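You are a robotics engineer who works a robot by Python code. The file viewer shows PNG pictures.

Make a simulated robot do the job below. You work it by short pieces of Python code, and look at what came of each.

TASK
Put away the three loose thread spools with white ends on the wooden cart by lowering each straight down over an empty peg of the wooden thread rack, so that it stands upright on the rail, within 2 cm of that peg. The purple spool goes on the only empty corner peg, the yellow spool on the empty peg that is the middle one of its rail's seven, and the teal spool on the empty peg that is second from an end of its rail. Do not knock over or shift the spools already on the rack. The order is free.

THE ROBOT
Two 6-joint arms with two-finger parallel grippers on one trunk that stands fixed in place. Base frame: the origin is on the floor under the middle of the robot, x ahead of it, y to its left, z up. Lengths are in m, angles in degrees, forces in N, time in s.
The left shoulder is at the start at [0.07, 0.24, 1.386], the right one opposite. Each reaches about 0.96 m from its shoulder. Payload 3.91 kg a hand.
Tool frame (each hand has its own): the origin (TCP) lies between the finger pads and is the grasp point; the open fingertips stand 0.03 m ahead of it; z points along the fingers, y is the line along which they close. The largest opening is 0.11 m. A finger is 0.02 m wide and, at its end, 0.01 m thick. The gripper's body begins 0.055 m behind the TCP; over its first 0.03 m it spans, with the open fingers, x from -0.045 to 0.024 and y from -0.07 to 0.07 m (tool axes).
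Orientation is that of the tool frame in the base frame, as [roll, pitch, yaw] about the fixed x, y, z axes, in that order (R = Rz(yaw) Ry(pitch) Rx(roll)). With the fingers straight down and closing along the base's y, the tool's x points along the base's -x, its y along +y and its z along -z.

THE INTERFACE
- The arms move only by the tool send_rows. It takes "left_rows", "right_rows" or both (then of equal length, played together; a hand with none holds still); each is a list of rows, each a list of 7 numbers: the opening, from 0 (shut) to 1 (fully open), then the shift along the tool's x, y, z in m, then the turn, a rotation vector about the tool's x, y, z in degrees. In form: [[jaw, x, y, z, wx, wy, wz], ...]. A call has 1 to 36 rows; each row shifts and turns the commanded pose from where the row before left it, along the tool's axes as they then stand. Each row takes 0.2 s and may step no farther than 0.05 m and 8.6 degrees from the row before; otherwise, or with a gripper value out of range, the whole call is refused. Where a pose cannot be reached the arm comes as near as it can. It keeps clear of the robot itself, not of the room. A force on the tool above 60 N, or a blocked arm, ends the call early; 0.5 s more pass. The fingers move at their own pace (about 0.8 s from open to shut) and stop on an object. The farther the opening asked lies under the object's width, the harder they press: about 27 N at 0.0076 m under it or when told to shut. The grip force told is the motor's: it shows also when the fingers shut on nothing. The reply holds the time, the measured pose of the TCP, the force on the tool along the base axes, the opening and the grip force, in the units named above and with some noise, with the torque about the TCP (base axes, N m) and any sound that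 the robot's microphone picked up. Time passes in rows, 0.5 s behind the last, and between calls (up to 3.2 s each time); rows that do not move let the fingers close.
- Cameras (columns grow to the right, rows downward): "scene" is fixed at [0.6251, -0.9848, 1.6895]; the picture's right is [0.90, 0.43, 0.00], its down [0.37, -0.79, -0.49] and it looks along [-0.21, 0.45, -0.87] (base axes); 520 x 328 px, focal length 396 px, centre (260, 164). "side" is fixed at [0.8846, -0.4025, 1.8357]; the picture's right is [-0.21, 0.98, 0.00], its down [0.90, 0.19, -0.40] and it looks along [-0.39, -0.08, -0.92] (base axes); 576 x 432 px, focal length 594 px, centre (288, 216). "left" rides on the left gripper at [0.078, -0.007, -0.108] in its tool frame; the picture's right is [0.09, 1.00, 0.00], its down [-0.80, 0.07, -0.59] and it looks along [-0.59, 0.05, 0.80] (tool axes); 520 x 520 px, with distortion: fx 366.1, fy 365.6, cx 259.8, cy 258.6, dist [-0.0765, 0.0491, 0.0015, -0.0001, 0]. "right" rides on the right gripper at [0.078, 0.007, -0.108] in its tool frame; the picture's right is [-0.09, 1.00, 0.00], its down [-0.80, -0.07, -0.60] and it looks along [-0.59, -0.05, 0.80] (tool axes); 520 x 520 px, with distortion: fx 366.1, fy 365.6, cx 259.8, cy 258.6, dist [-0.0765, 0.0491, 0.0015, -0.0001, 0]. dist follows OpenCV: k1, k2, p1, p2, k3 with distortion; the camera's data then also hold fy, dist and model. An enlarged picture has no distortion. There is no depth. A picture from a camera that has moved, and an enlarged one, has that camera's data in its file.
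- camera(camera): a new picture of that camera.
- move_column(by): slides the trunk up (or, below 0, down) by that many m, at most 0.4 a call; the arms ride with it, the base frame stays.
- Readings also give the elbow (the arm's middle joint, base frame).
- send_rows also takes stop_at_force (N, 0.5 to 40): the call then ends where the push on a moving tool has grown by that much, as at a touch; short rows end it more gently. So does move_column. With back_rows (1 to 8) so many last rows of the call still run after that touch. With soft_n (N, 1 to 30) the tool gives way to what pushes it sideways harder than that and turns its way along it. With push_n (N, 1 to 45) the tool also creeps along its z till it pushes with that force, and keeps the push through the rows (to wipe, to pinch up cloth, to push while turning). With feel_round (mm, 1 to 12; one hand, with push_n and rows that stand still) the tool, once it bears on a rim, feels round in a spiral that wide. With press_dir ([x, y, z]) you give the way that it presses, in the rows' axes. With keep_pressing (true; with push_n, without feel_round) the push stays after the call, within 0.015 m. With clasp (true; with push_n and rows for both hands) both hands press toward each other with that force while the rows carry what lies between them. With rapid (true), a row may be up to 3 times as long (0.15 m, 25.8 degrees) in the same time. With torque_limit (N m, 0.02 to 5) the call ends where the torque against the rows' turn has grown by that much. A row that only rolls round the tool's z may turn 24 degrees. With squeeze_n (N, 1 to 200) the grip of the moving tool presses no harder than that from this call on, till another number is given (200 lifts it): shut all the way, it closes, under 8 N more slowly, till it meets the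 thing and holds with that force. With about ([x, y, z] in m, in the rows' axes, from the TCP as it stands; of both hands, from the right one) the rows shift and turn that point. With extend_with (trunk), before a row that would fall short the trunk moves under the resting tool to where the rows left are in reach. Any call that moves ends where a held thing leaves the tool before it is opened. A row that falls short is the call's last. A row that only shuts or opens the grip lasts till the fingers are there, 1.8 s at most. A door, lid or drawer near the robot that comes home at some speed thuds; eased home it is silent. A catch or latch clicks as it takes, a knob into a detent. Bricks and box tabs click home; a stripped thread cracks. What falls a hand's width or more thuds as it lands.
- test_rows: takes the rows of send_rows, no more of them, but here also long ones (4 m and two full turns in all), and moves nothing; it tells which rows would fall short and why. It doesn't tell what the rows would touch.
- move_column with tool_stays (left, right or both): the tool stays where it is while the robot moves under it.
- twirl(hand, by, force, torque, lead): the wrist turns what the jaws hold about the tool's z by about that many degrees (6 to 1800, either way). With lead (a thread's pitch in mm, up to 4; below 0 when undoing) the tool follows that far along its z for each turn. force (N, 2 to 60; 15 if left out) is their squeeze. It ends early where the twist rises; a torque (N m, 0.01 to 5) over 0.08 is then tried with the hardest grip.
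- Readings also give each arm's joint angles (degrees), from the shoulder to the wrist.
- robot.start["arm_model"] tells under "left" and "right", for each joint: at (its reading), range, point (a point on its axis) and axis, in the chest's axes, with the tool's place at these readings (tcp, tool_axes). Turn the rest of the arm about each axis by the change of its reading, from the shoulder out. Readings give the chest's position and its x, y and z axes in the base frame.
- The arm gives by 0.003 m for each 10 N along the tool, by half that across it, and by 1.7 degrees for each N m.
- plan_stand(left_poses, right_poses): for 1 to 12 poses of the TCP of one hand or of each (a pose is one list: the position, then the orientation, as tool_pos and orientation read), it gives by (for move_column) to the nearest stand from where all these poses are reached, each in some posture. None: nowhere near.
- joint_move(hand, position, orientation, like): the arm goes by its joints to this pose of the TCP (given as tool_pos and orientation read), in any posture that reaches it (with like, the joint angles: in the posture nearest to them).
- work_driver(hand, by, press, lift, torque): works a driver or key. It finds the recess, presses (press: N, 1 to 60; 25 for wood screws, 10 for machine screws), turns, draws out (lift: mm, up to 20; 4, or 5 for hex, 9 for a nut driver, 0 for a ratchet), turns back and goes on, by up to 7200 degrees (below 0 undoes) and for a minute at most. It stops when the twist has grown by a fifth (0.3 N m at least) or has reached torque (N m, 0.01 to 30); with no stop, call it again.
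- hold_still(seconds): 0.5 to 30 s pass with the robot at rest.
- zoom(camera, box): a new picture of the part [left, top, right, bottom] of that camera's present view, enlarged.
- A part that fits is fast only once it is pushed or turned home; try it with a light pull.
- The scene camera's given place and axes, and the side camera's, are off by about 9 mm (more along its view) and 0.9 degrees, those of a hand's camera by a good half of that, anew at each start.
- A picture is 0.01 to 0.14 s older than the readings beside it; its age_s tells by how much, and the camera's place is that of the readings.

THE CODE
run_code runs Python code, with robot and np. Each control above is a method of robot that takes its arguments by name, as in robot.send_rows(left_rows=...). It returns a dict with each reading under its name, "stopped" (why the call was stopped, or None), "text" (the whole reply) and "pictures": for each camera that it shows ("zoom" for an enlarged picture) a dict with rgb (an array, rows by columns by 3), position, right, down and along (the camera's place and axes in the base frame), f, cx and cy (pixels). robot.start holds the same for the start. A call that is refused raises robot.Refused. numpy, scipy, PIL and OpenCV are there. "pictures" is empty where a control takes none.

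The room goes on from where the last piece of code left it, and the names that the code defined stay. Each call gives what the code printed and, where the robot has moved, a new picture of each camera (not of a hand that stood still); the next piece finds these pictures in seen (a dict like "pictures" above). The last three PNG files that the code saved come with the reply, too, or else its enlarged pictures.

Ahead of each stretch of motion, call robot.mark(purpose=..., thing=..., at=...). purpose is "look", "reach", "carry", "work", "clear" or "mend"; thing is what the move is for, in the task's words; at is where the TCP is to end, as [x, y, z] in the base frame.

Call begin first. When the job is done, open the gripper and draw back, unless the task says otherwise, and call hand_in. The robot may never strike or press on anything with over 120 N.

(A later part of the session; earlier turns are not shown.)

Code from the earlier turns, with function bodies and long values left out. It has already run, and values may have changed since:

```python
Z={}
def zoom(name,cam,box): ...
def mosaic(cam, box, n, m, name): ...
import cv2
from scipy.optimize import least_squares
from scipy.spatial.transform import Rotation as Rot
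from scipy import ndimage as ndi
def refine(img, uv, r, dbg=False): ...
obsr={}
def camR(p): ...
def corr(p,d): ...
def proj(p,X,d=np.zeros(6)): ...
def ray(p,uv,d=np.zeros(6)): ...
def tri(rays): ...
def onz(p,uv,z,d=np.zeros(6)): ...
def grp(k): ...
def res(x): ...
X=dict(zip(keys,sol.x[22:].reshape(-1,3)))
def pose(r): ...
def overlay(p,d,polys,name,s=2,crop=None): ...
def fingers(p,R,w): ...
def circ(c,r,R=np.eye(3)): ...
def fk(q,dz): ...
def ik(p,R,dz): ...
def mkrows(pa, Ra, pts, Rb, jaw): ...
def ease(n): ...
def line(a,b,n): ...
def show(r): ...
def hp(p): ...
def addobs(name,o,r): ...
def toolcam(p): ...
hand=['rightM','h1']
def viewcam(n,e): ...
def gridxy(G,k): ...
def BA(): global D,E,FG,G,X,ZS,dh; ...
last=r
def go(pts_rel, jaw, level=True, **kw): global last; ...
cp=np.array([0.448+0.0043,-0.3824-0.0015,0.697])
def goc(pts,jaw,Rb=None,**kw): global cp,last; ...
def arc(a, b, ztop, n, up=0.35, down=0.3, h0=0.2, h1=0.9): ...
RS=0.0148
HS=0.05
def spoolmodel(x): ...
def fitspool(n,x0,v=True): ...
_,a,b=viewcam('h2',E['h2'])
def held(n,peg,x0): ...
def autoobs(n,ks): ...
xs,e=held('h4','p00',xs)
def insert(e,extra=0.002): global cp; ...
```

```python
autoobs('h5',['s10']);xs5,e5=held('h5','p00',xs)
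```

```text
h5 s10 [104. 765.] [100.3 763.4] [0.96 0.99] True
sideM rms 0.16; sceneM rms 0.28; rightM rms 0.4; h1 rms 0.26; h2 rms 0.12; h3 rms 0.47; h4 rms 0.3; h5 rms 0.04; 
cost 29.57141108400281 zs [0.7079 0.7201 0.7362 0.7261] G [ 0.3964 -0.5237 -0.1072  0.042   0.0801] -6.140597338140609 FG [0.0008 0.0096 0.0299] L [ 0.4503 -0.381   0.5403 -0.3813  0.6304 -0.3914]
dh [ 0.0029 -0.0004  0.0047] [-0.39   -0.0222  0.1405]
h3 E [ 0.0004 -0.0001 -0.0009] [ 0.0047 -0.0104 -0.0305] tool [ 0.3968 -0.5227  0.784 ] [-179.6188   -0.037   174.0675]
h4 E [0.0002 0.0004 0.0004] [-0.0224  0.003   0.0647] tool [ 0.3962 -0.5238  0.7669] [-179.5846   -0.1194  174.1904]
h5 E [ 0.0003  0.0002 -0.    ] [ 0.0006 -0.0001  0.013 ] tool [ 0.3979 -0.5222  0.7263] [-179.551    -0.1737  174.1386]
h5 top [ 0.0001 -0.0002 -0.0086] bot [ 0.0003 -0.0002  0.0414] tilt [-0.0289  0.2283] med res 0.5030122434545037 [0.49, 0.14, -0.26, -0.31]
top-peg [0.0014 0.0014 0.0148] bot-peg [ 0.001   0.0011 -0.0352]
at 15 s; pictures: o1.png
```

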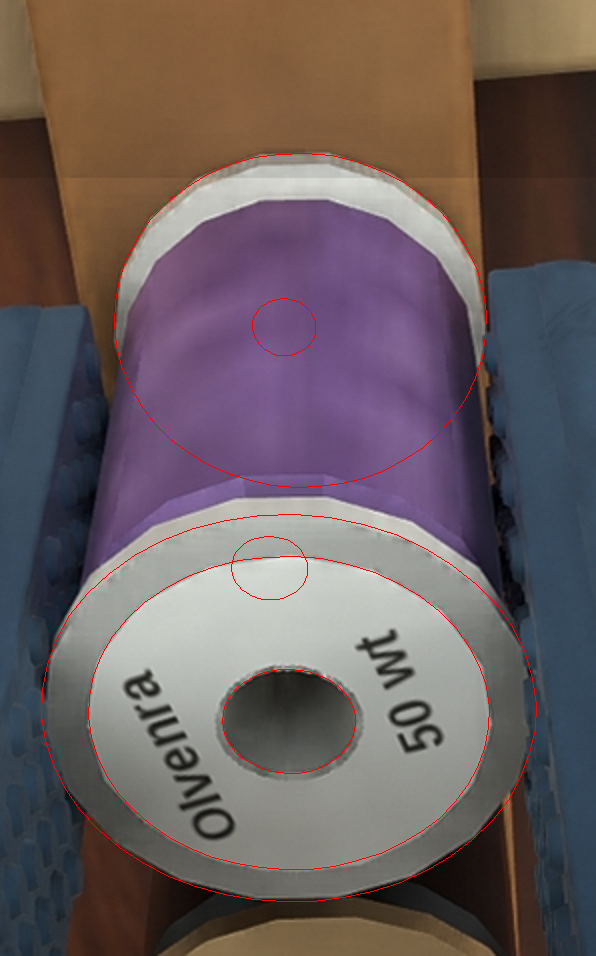

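```python
off=pose(last)[0]-cp
goc([cp+[-0.0006,-0.0006,-z] for z in (0.001,0.002,0.003,0.004)],0,stop_at_force=3)
if last['stopped']: cp=pose(last)[0]-off
print(cp)
```

```text
t 15.5 stop stopped in row 2 (right hand): the force on the tool changed by as much as was asked; the commanded pose now lies on the row's line, as far along as the tool got pos [0.3972, -0.5211, 0.7259] ori [-179.7, -0.1, 174.1] F [0.1, 0.4, -0.2] T [0.03, 0.0, -0.01] w 0.0276 gf 14.2 chest [0.0046, -0.001, 1.2847]
  moved [-0.0003  0.0001  0.    ] asked [-0.0006 -0.0006 -0.004 ] read-cmd [-0.0005  0.0023  0.0063]
[ 0.398  -0.5227  0.7236]
at 15 s; pictures: scene, side
```

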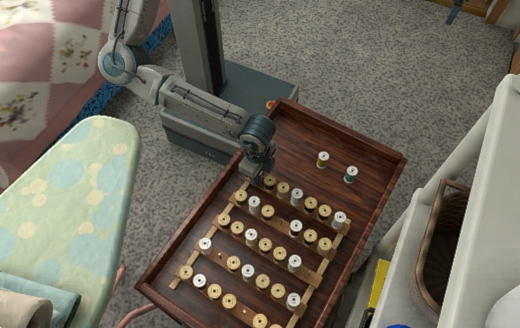

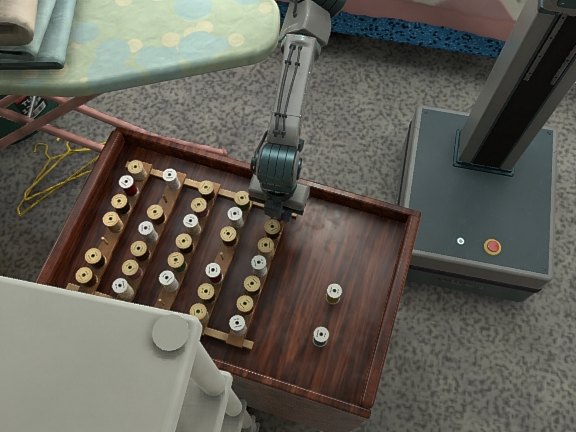

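```python
def path(a,b,ztop,n_up,n_xy,n_dn,ov_up=2,ov_dn=2):
    sm=lambda s:0.5-0.5*np.cos(np.pi*np.clip(s,0,1))
    t1=n_up-ov_up;t2=t1+n_xy-ov_dn;n=t2+n_dn
    return [np.r_[a[:2]+(b[:2]-a[:2])*sm((i-t1)/n_xy),a[2]+(ztop-a[2])*sm(i/n_up)+(b[2]-ztop)*sm((i-t2)/n_dn)] for i in range(1,n+1)]
robot.mark(purpose='clear',thing='purple spool',at=[0.397,-0.522,0.79])
goc([cp.copy()],0.5)
robot.mark(purpose='reach',thing='yellow spool',at=[0.5403,-0.3813,0.698])
P=path(cp,np.r_[X['Y'][:2]+[0.0015,0.0],0.697],0.797,5,7,6,ov_up=1,ov_dn=2);print(np.array(P))
goc(P,0.5)
mosaic('right',[100,120,420,350],2,2,'h6');fitspool('h6',viewcam('h6',np.zeros(6))[2].T.dot(X['Y']-hp(Z['h6'])[0]).tolist()+[0,0]);print(X['Y']-hp(Z['h6'])[0])
zoom('sceneZ','scene',[220,140,320,220]);
```

```text
t 16.2 stop None pos [0.3976, -0.5211, 0.726] ori [-179.8, -0.2, 174.1] F [0.0, 1.0, 0.7] T [0.04, -0.01, 0.01] w 0.0545 gf 0.1 chest [0.0046, -0.0009, 1.2847]
  moved [0.0004 0.     0.0001] asked [0. 0. 0.] read-cmd [-0.0004  0.0016  0.0024]
[[ 0.398  -0.5227  0.7306]
 [ 0.398  -0.5227  0.7489]
 [ 0.398  -0.5227  0.7716]
 [ 0.398  -0.5227  0.79  ]
 [ 0.4051 -0.5157  0.797 ]
 [ 0.4251 -0.4961  0.797 ]
 [ 0.4539 -0.4677  0.797 ]
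 [ 0.4859 -0.4362  0.797 ]
 [ 0.5148 -0.4079  0.797 ]
 [ 0.5347 -0.3883  0.7903]
 [ 0.5418 -0.3813  0.772 ]
 [ 0.5418 -0.3813  0.747 ]
 [ 0.5418 -0.3813  0.722 ]
 [ 0.5418 -0.3813  0.7037]
 [ 0.5418 -0.3813  0.697 ]]
t 19.6 stop None pos [0.5419, -0.382, 0.702] ori [-179.7, -0.2, 174.1] F [0.4, -0.5, 0.4] T [-0.02, -0.01, 0.0] w 0.0545 gf 0.0 chest [0.0038, -0.0001, 1.2851]
  moved [ 0.1443  0.1391 -0.024 ] asked [ 0.1438  0.1415 -0.0266] read-cmd [ 0.0001 -0.0007  0.005 ]
h6 (876, 1018, 3) 1110.85 508.48767605633805 512.59970657277
h6 top [ 0.0006  0.0004 -0.0046] bot [0.0008 0.0007 0.0454] tilt [-0.3373  0.1319] med res 0.5698515608159456 [0.58, 0.14, -0.23, -0.4]
[-0.0011  0.0002  0.007 ]
sceneZ {'position': array([ 0.6251, -0.9848,  1.6895]), 'right': array([0.9032, 0.4292, 0.    ]), 'down': array([ 0.3731, -0.7851, -0.4944]), 'along': array([-0.2122,  0.4465, -0.8692]), 'f': 1622.1, 'cx': 219.0, 'cy': 98.4, 'age_s': 0.032, 'rgb': (328, 520, 3)}
at 20 s; pictures: scene, right, side, h6.png, sceneZ.png
```

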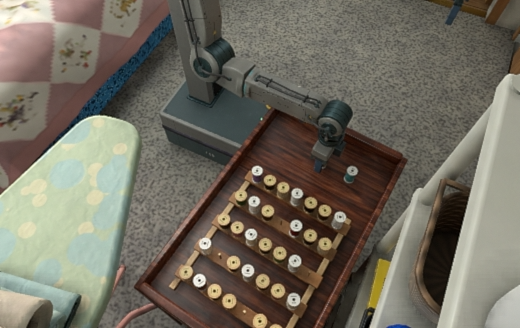

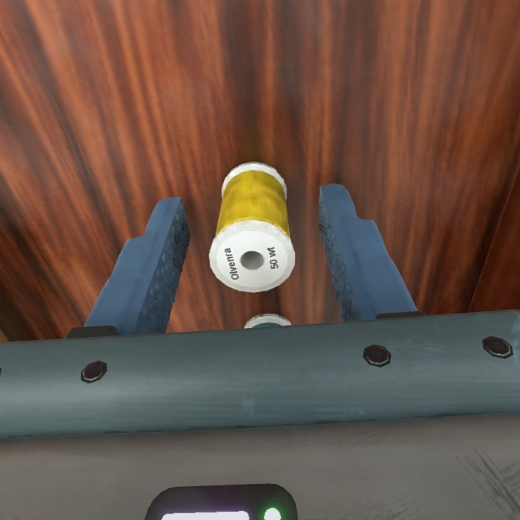

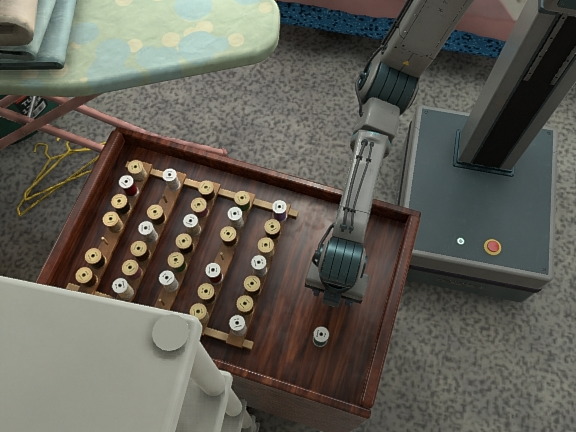

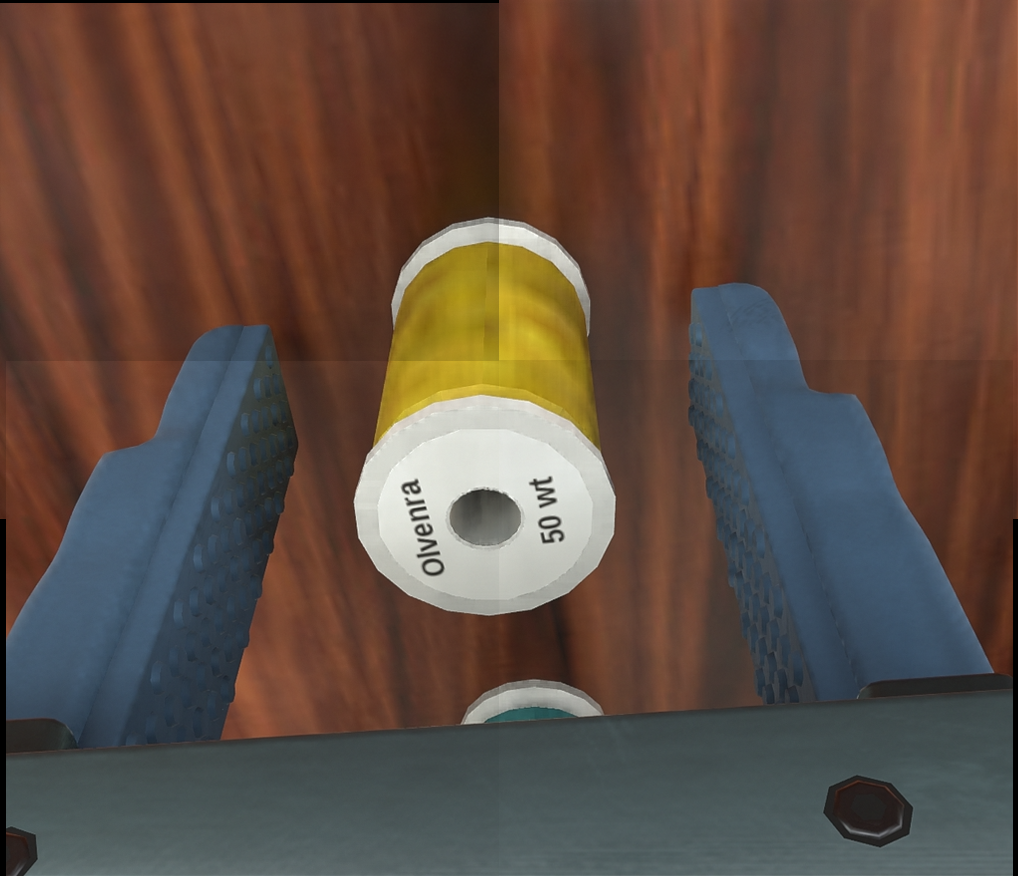

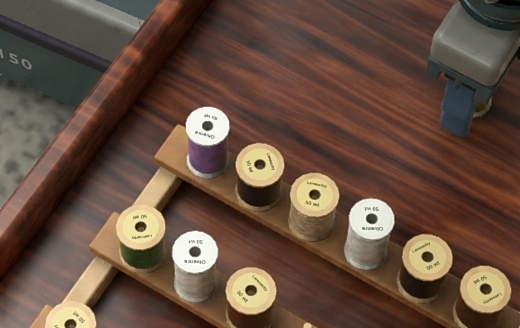

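```python
t=cp+[-0.0003,0.0003,-0.002]
goc([t,t,t],[0.4,0,0],squeeze_n=18)
if 0.024<last['right_gripper_width']<0.032 and last['right_gripper_force']>8:
    robot.mark(purpose='carry',thing='yellow spool',at=[*map(float,X['p13'][:2]),0.728])
    P=path(cp,np.r_[X['p13'][:2]+[0.0005,0.0],0.772],0.80,6,8,4,ov_up=2,ov_dn=1)
    goc(P,0)
    mosaic('right',[0,0,520,350],3,4,'h7');autoobs('h7',['s22','s23','s24','s02','s03','s04'])
    xs,e=held('h7','p13',[0.0003,-0.0002,-0.0066,0,0])
```

```text
t 21.5 stop None pos [0.5409, -0.3809, 0.6992] ori [-179.4, -0.2, 174.0] F [0.3, -0.2, 1.5] T [0.0, -0.04, -0.01] w 0.0285 gf 15.7 chest [0.0037, -0.0, 1.2851]
  moved [-0.001   0.0011 -0.0028] asked [-0.0003  0.0003 -0.002 ] read-cmd [-0.0006  0.0001  0.0042]
t 24.9 stop None pos [0.5125, -0.6153, 0.7773] ori [-179.4, -0.2, 174.0] F [0.5, -0.3, -1.3] T [0.02, 0.03, 0.0] w 0.0285 gf 15.8 chest [0.0046, -0.0021, 1.2846]
  moved [-0.0284 -0.2344  0.0781] asked [-0.0278 -0.2359  0.077 ] read-cmd [-0.0012  0.0015  0.0053]
h7 (1387, 1985, 3) 1354.35 991.6701227580122 1002.486545944328
h7 s22 [154. 476.] [161.5 487.5] [0.97 0.98] True
h7 s23 [342. 791.] [349.1 798.2] [1.04 0.96] True
h7 s24 [ 449. 1046.] [ 454.6 1051.9] [0.96 0.98] True
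h7 s02 [1696.  313.] [1696.7  320.7] [0.98 0.98] True
h7 s03 [1650.  730.] [1651.6  735.4] [0.97 0.98] True
h7 s04 [1562.  974.] [1563.7  977.9] [0.97 0.98] True
sideM rms 0.16; sceneM rms 0.28; rightM rms 0.4; h1 rms 0.25; h2 rms 0.12; h3 rms 0.47; h4 rms 0.31; h5 rms 0.06; h7 rms 0.23; 
cost 30.864017476630085 zs [0.7078 0.7199 0.736  0.7259] G [ 0.3966 -0.5237 -0.1059  0.0421  0.0801] -6.06876294657548 FG [0.0008 0.0096 0.0299] L [ 0.4503 -0.3809  0.5405 -0.3811  0.6306 -0.3911]
dh [ 0.0028 -0.0004  0.0047] [-0.3912  0.0192  0.1289]
h4 E [0.0004 0.0004 0.0004] [-0.0235  0.0063  0.0825] tool [ 0.3964 -0.5238  0.7669] [-179.5832   -0.1226  174.2082]
h5 E [0.0005 0.0003 0.    ] [-0.0006 -0.      0.0204] tool [ 0.398  -0.5221  0.7263] [-179.5499   -0.1737  174.146 ]
h7 E [-0.0007 -0.0003  0.    ] [ 0.041  -0.0141 -0.0852] tool [ 0.5131 -0.6161  0.777 ] [-179.3964   -0.1008  174.1114]
h7 top [ 0.0004 -0.0002 -0.0079] bot [ 0.0004 -0.0001  0.0421] tilt [-0.1534 -0.0057] med res 0.6333406576339085 [0.69, 0.03, -0.28, -0.39]
top-peg [-0.0009  0.0005  0.065 ] bot-peg [-0.001   0.0002  0.015 ]
at 25 s; pictures: scene, right, side, h7.png, o1.png
```

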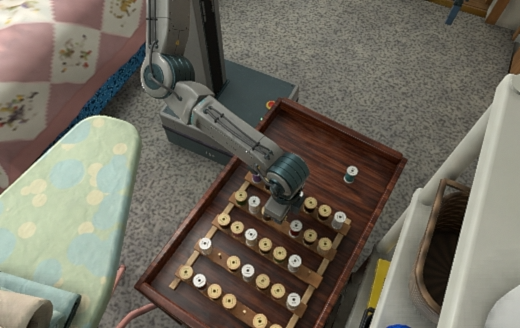

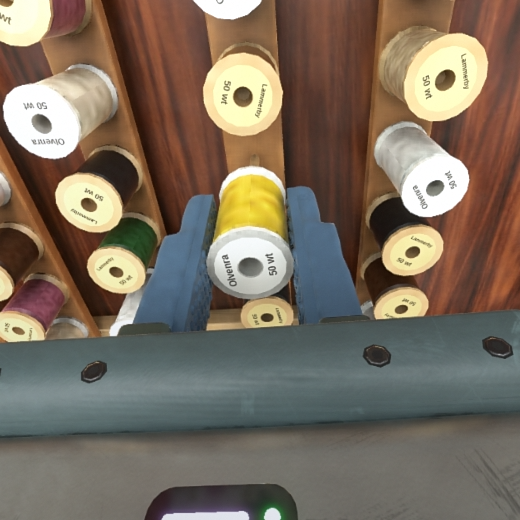

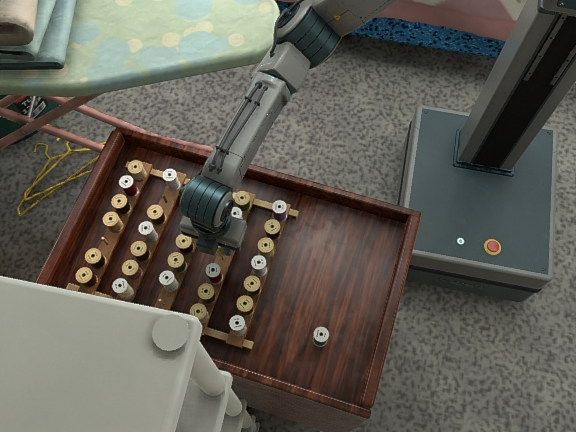

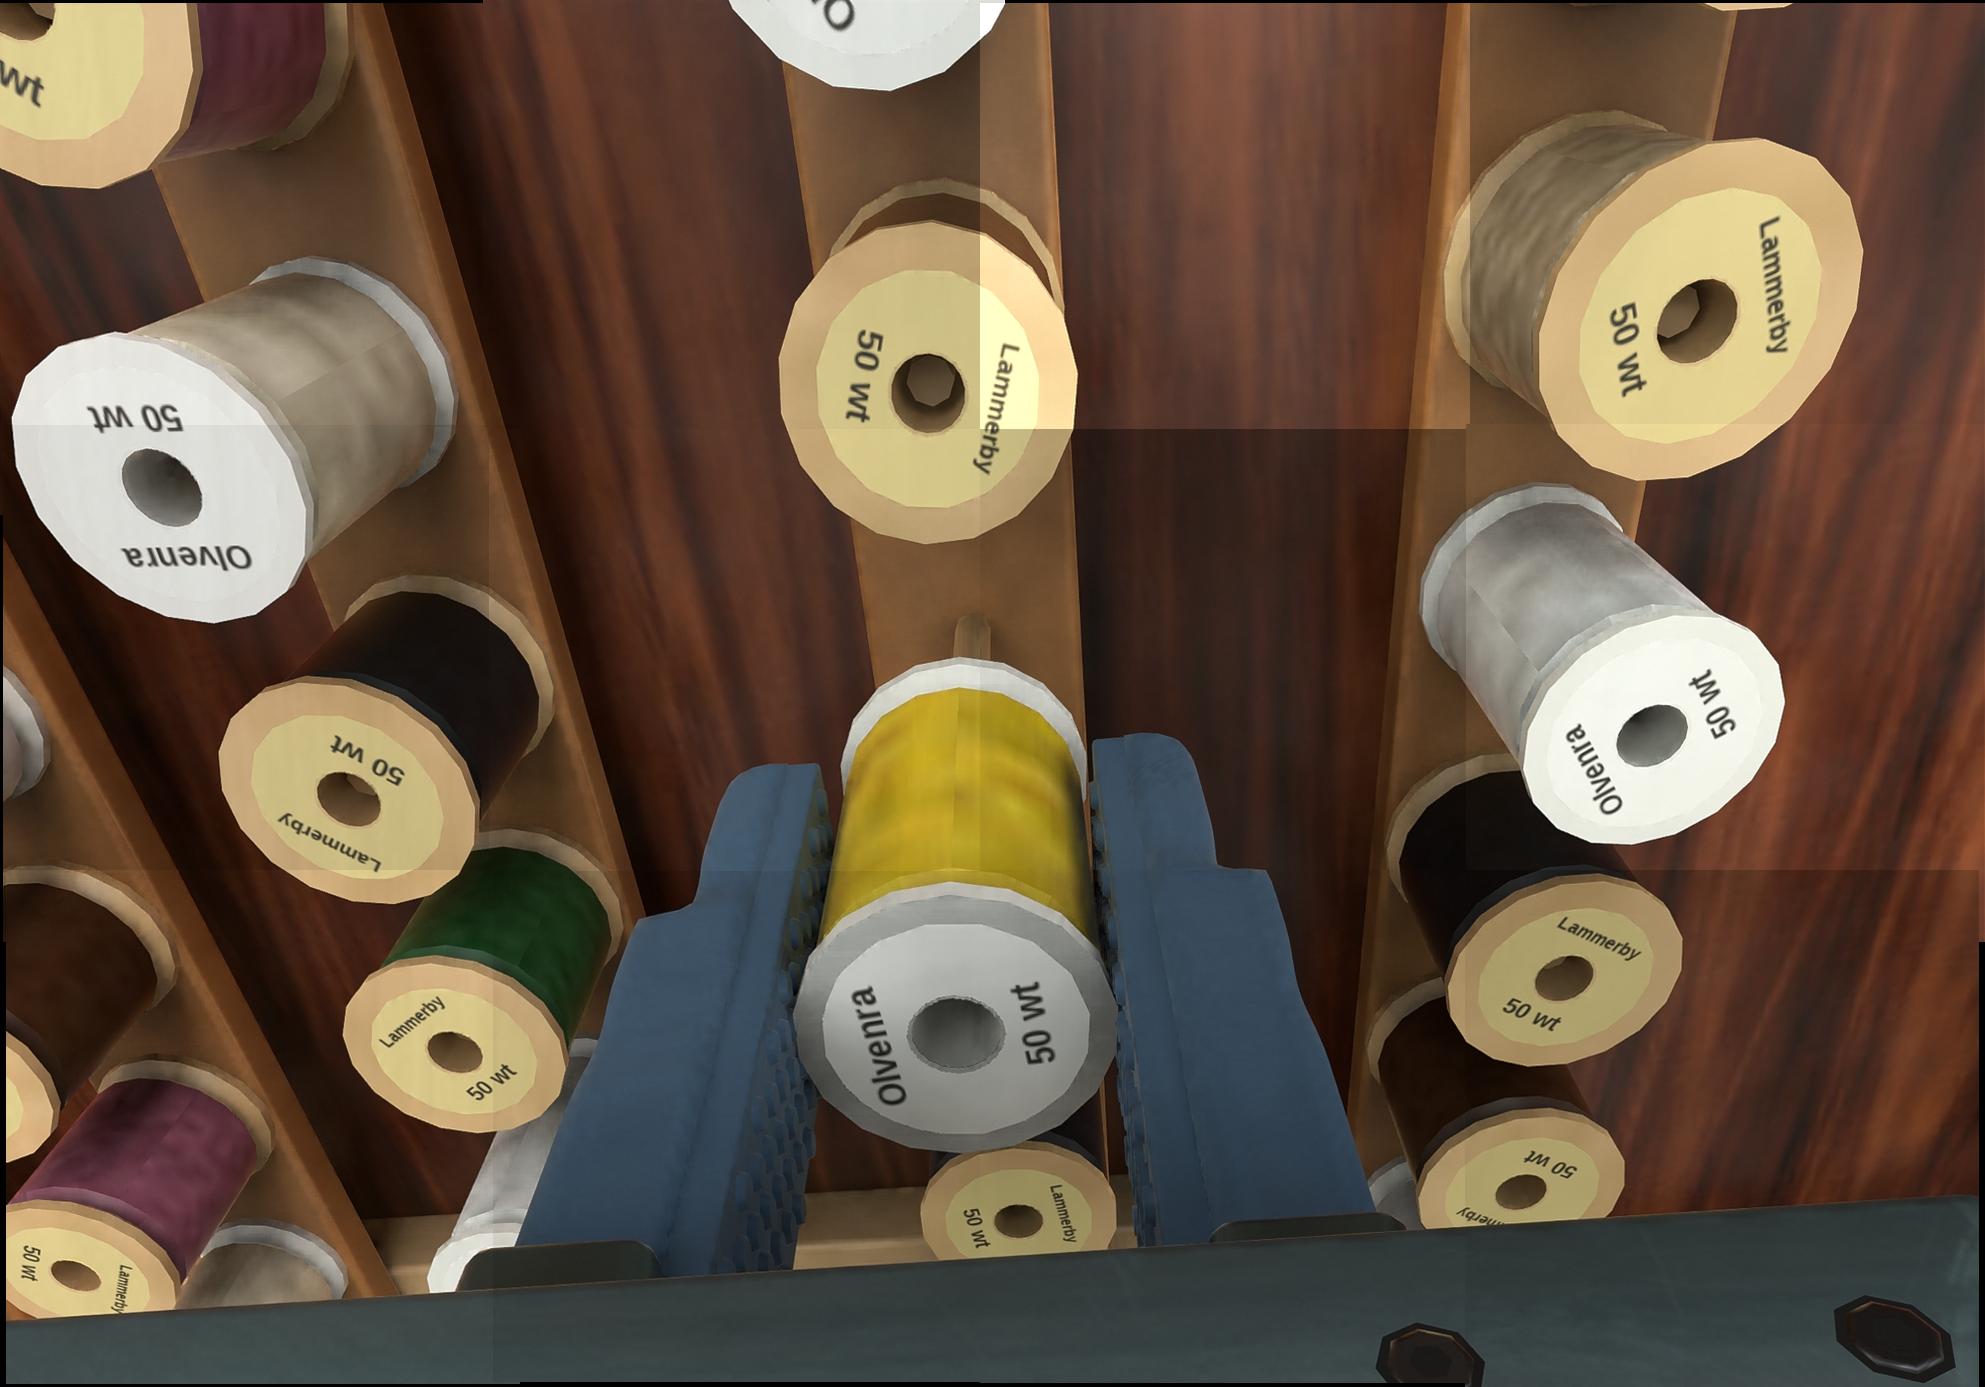

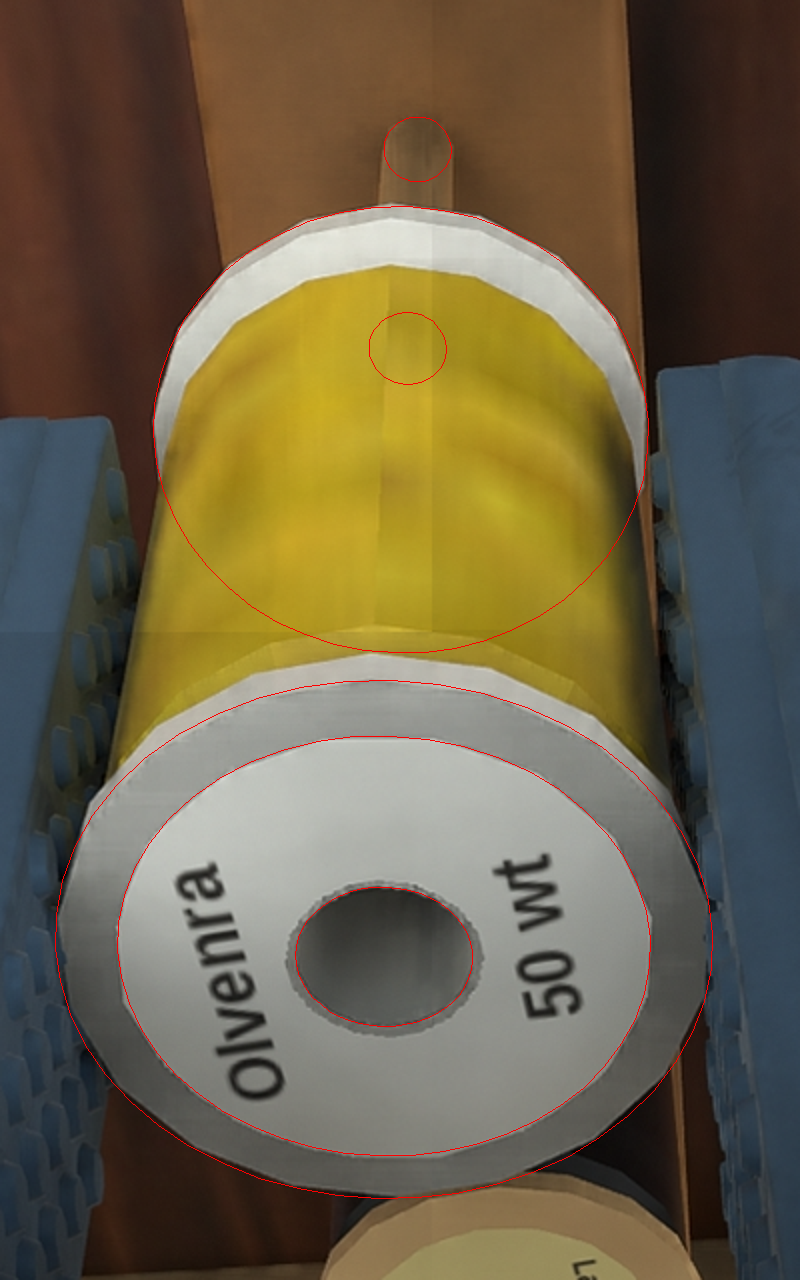

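```python
bias=np.array([-0.0004,0,0.001])
e=e+bias
goc(line(cp,cp+[-e[0],-e[1],-(e[2]-0.004)],3),0)
mosaic('right',[0,0,520,350],3,4,'h8');autoobs('h8',['s22','s23','s24','s02','s03','s04','s12'])
xs,e=held('h8','p13',xs);e=e+bias;print('e',e)
if np.hypot(*e[:2])<0.0011:
    insert(e*[0.5,0.5,1],extra=0.004)
    mosaic('right',[0,0,520,350],3,4,'h9');autoobs('h9',['s23','s02','s03','s12']);held('h9','p13',xs)
```

```text
t 25.8 stop None pos [0.5143, -0.6165, 0.7649] ori [-179.5, -0.2, 174.0] F [0.5, 0.5, 0.2] T [0.03, 0.01, 0.0] w 0.0285 gf 16.2 chest [0.0047, -0.002, 1.2846]
  moved [ 0.0018 -0.0012 -0.0124] asked [ 0.0014 -0.0002 -0.012 ] read-cmd [-0.0008  0.0005  0.0049]
h8 (1387, 1985, 3) 1354.35 991.6701227580122 1002.486545944328
h8 s22 [ 92. 504.] [ 94.5 505.5] [0.98 0.99] True
h8 s23 [305. 833.] [309.4 835.3] [1.05 0.97] True
h8 s24 [ 423. 1098.] [ 427.  1100.1] [0.96 0.99] True
h8 s02 [1761.  325.] [1769.7  322.4] [0.99 1.  ] True
h8 s03 [1705.  771.] [1712.7  770.4] [0.98 0.99] True
h8 s04 [1601. 1022.] [1607.9 1022.4] [0.98 0.99] True
h8 s12 [925. 402.] [930.4 401.6] [0.99 0.99] True
sideM rms 0.16; sceneM rms 0.28; rightM rms 0.4; h1 rms 0.25; h2 rms 0.11; h3 rms 0.47; h4 rms 0.36; h5 rms 0.06; h7 rms 0.23; h8 rms 0.23; 
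cost 31.90953855256191 zs [0.708  0.7201 0.7362 0.7261] G [ 0.3966 -0.5236 -0.1054  0.042   0.0801] -6.041007428527507 FG [0.0008 0.0096 0.0299] L [ 0.4502 -0.3809  0.5403 -0.381   0.6303 -0.391 ]
dh [ 0.0028 -0.0005  0.0047] [-0.4051  0.0314  0.1291]
h5 E [0.0006 0.0003 0.0001] [-0.003   0.0003  0.0246] tool [ 0.3981 -0.5221  0.7264] [-179.5474   -0.1737  174.1502]
h7 E [-0.0007 -0.0001  0.0001] [ 0.0391 -0.0074 -0.0633] tool [ 0.5131 -0.6159  0.7771] [-179.3939   -0.1073  174.1333]
h8 E [-0.     -0.0004 -0.0003] [ 0.0262 -0.0288 -0.0831] tool [ 0.515  -0.6173  0.764 ] [-179.4816   -0.1195  174.1145]
h8 top [ 0.0004 -0.0002 -0.0079] bot [ 0.0004 -0.0001  0.0421] tilt [-0.1597 -0.0213] med res 0.6317519004890366 [0.71, 0.17, -0.23, -0.32]
top-peg [ 0.001  -0.0009  0.0517] bot-peg [ 0.0009 -0.0012  0.0017]
e [ 0.0005 -0.0012  0.0027]
at 26 s; pictures: scene, right, side, h8.png, o1.png
```

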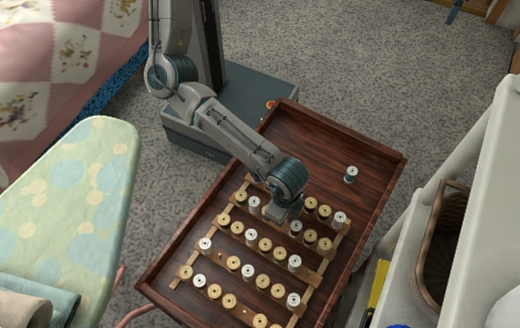

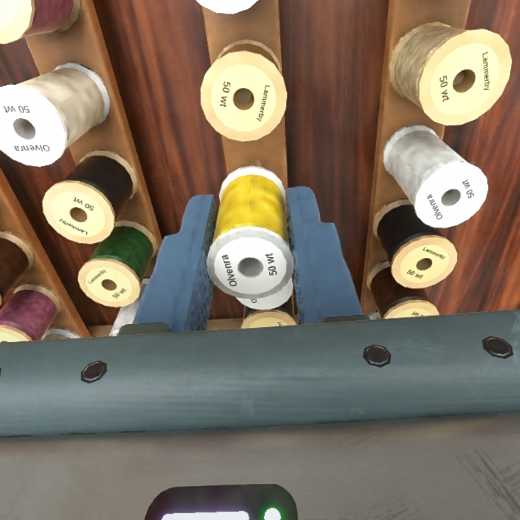

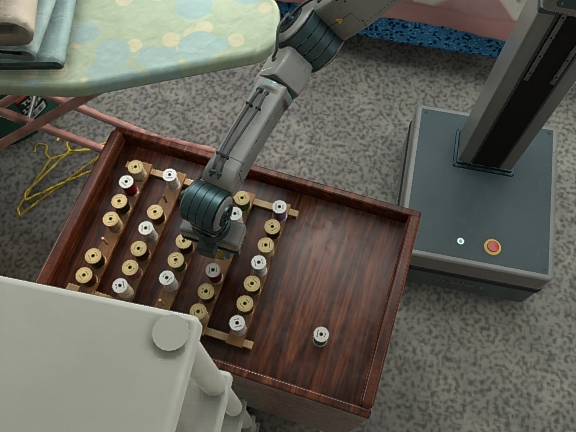

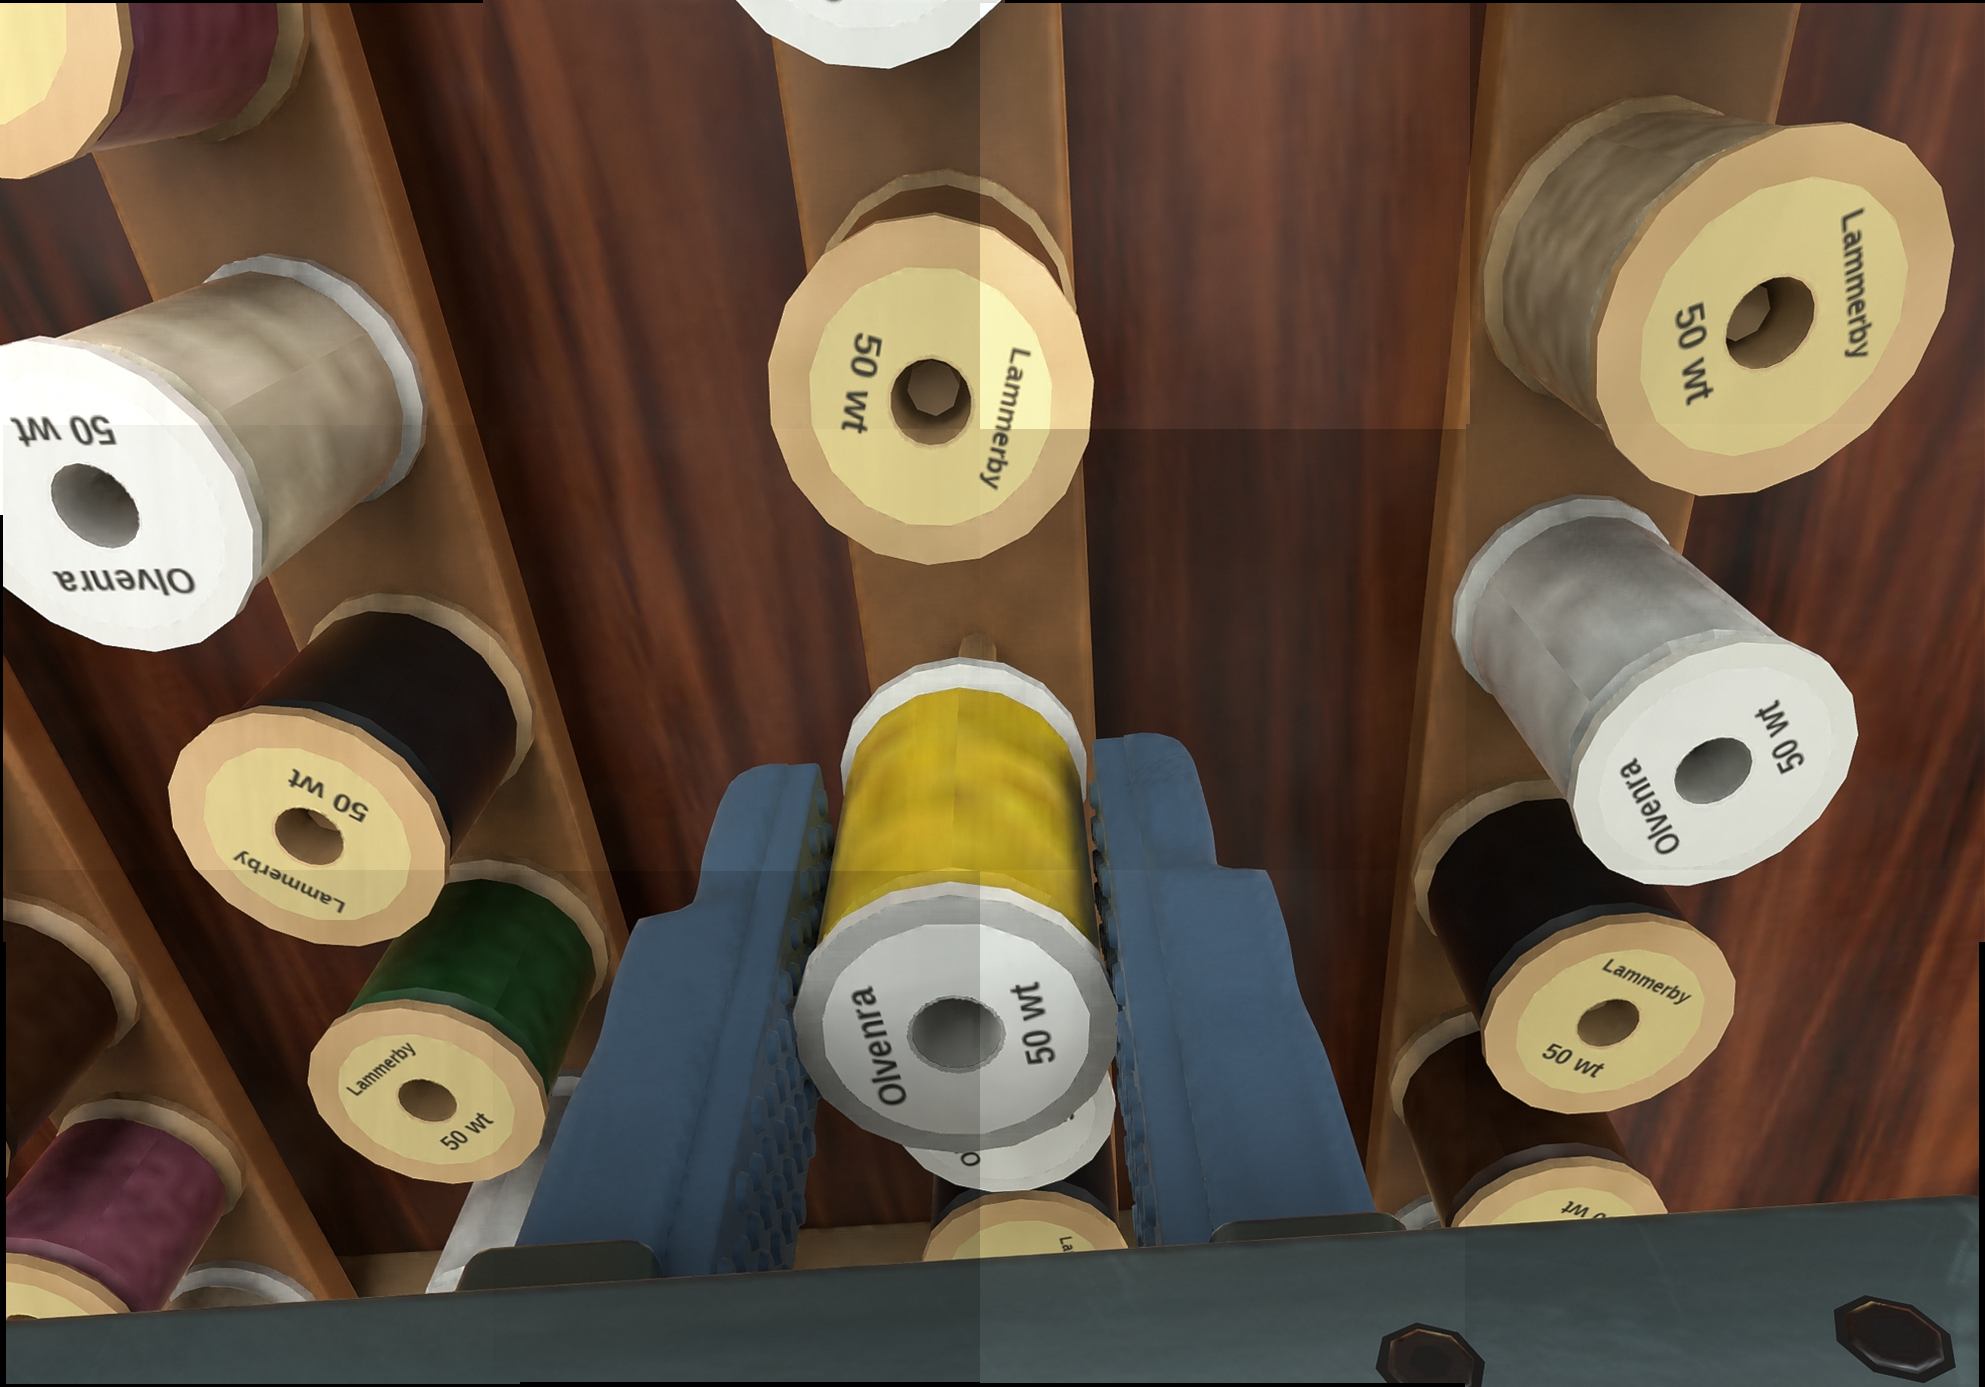

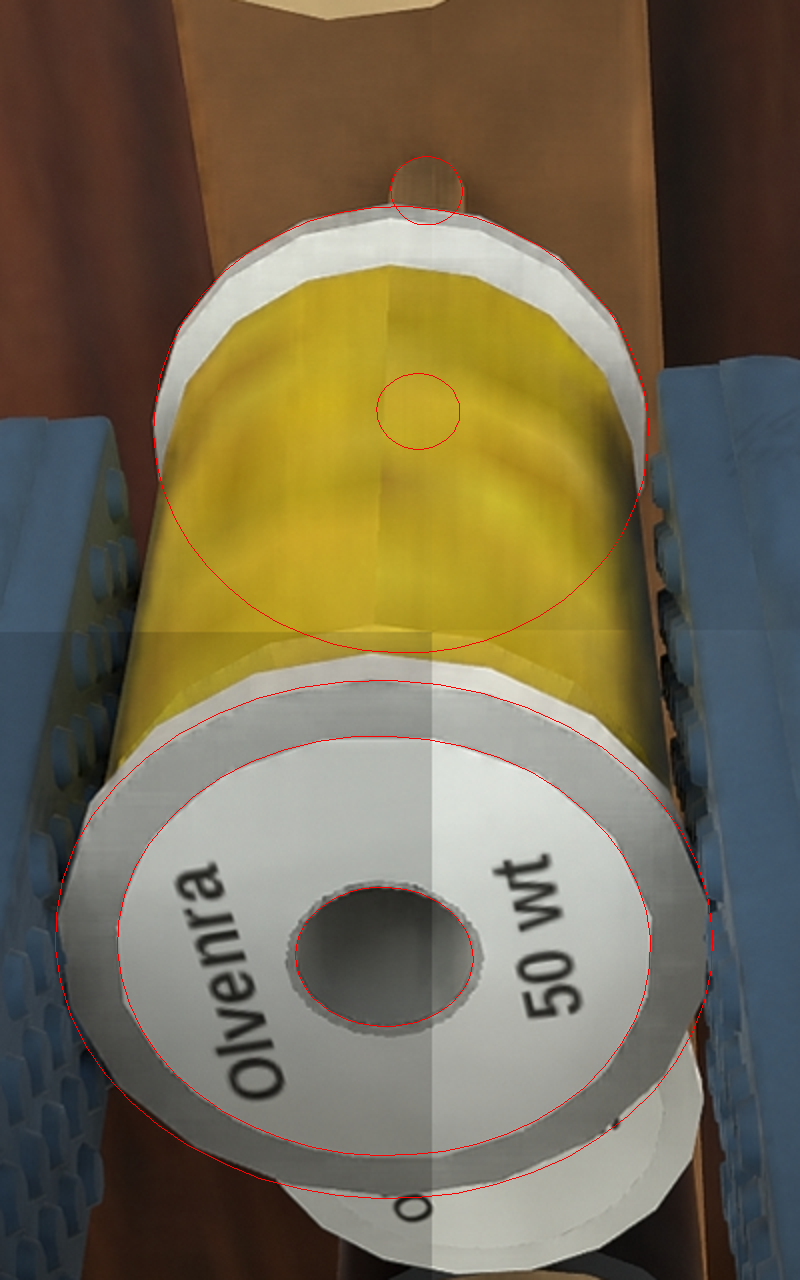

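```python
def insert(e,extra=0.004):
    global cp
    off=pose(last)[0]-cp
    d=e[2]+0.034+extra
    t=cp-[e[0],e[1],0]
    zs=[0.0005,0.002,0.004]+list(np.linspace(0.008,d-0.008,6))+[d-0.006,d-0.004,d-0.002,d]
    goc([t-[0,0,z] for z in zs],0,stop_at_force=4)
    if last['stopped']: cp=np.r_[t[:2],(pose(last)[0]-off)[2]]
insert(e*[0.9,0.8,1])
mosaic('right',[0,0,520,350],3,4,'h9');autoobs('h9',['s23','s24','s04','s03','s12']);held('h9','p13',xs);
```

```text
t 29.1 stop stopped in row 13 (right hand): the force on the tool changed by as much as was asked; the commanded pose now lies on the row's line, as far along as the tool got pos [0.5144, -0.6149, 0.7275] ori [-179.5, -0.2, 174.0] F [-0.1, -0.3, 0.9] T [-0.03, -0.01, -0.05] w 0.0285 gf 16.4 chest [0.0047, -0.002, 1.2845]
  moved [ 0.0001  0.0016 -0.0374] asked [-0.0005  0.001  -0.0407] read-cmd [-0.0003  0.0011  0.0082]
h9 (1387, 1985, 3) 1354.35 991.6701227580122 1002.486545944328
h9 s23 [ 132. 1017.] [ 140.2 1024.4] [1.1  0.96] False
h9 s24 [ 300. 1301.] [ 304.2 1313.8] [1.48 0.97] False
h9 s04 [1709. 1224.] [1716.5 1235.2] [1.46 1.02] False
h9 s03 [1870.  966.] [1877.   969.7] [0.97 0.99] True
h9 s12 [881. 512.] [892.2 519.5] [0.99 0.98] True
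sideM rms 0.16; sceneM rms 0.28; rightM rms 0.39; h1 rms 0.25; h2 rms 0.11; h3 rms 0.48; h4 rms 0.37; h5 rms 0.08; h7 rms 0.22; h8 rms 0.23; h9 rms 0.09; 
cost 32.63858620129339 zs [0.708  0.7201 0.7362 0.7261] G [ 0.3966 -0.5236 -0.1048  0.042   0.0801] -6.005537407977572 FG [0.0008 0.0096 0.0299] L [ 0.4502 -0.3808  0.5403 -0.3809  0.6303 -0.3908]
dh [ 0.0027 -0.0005  0.0047] [-0.4069  0.0557  0.1175]
h7 E [-0.0006  0.0001  0.0001] [ 0.0331 -0.0074 -0.0499] tool [ 0.5132 -0.6158  0.777 ] [-179.3879   -0.1067  174.1466]
h8 E [ 0.0001 -0.0003 -0.0003] [ 0.0171 -0.028  -0.0709] tool [ 0.5151 -0.6172  0.7639] [-179.4724   -0.1194  174.1267]
h9 E [-0.0006 -0.0006  0.0001] [ 0.0241 -0.0067 -0.0382] tool [ 0.5153 -0.6158  0.7273] [-179.3873   -0.0422  174.1258]
h9 top [ 0.0004 -0.0003 -0.0079] bot [ 0.0003 -0.0002  0.0421] tilt [-0.0944 -0.0363] med res 0.7854790401366591 [0.62, 0.11, -0.23, -0.33]
top-peg [0.0012 0.0005 0.015 ] bot-peg [ 0.0012  0.     -0.035 ]
at 29 s; pictures: scene, right, side, h9.png, o1.png
```

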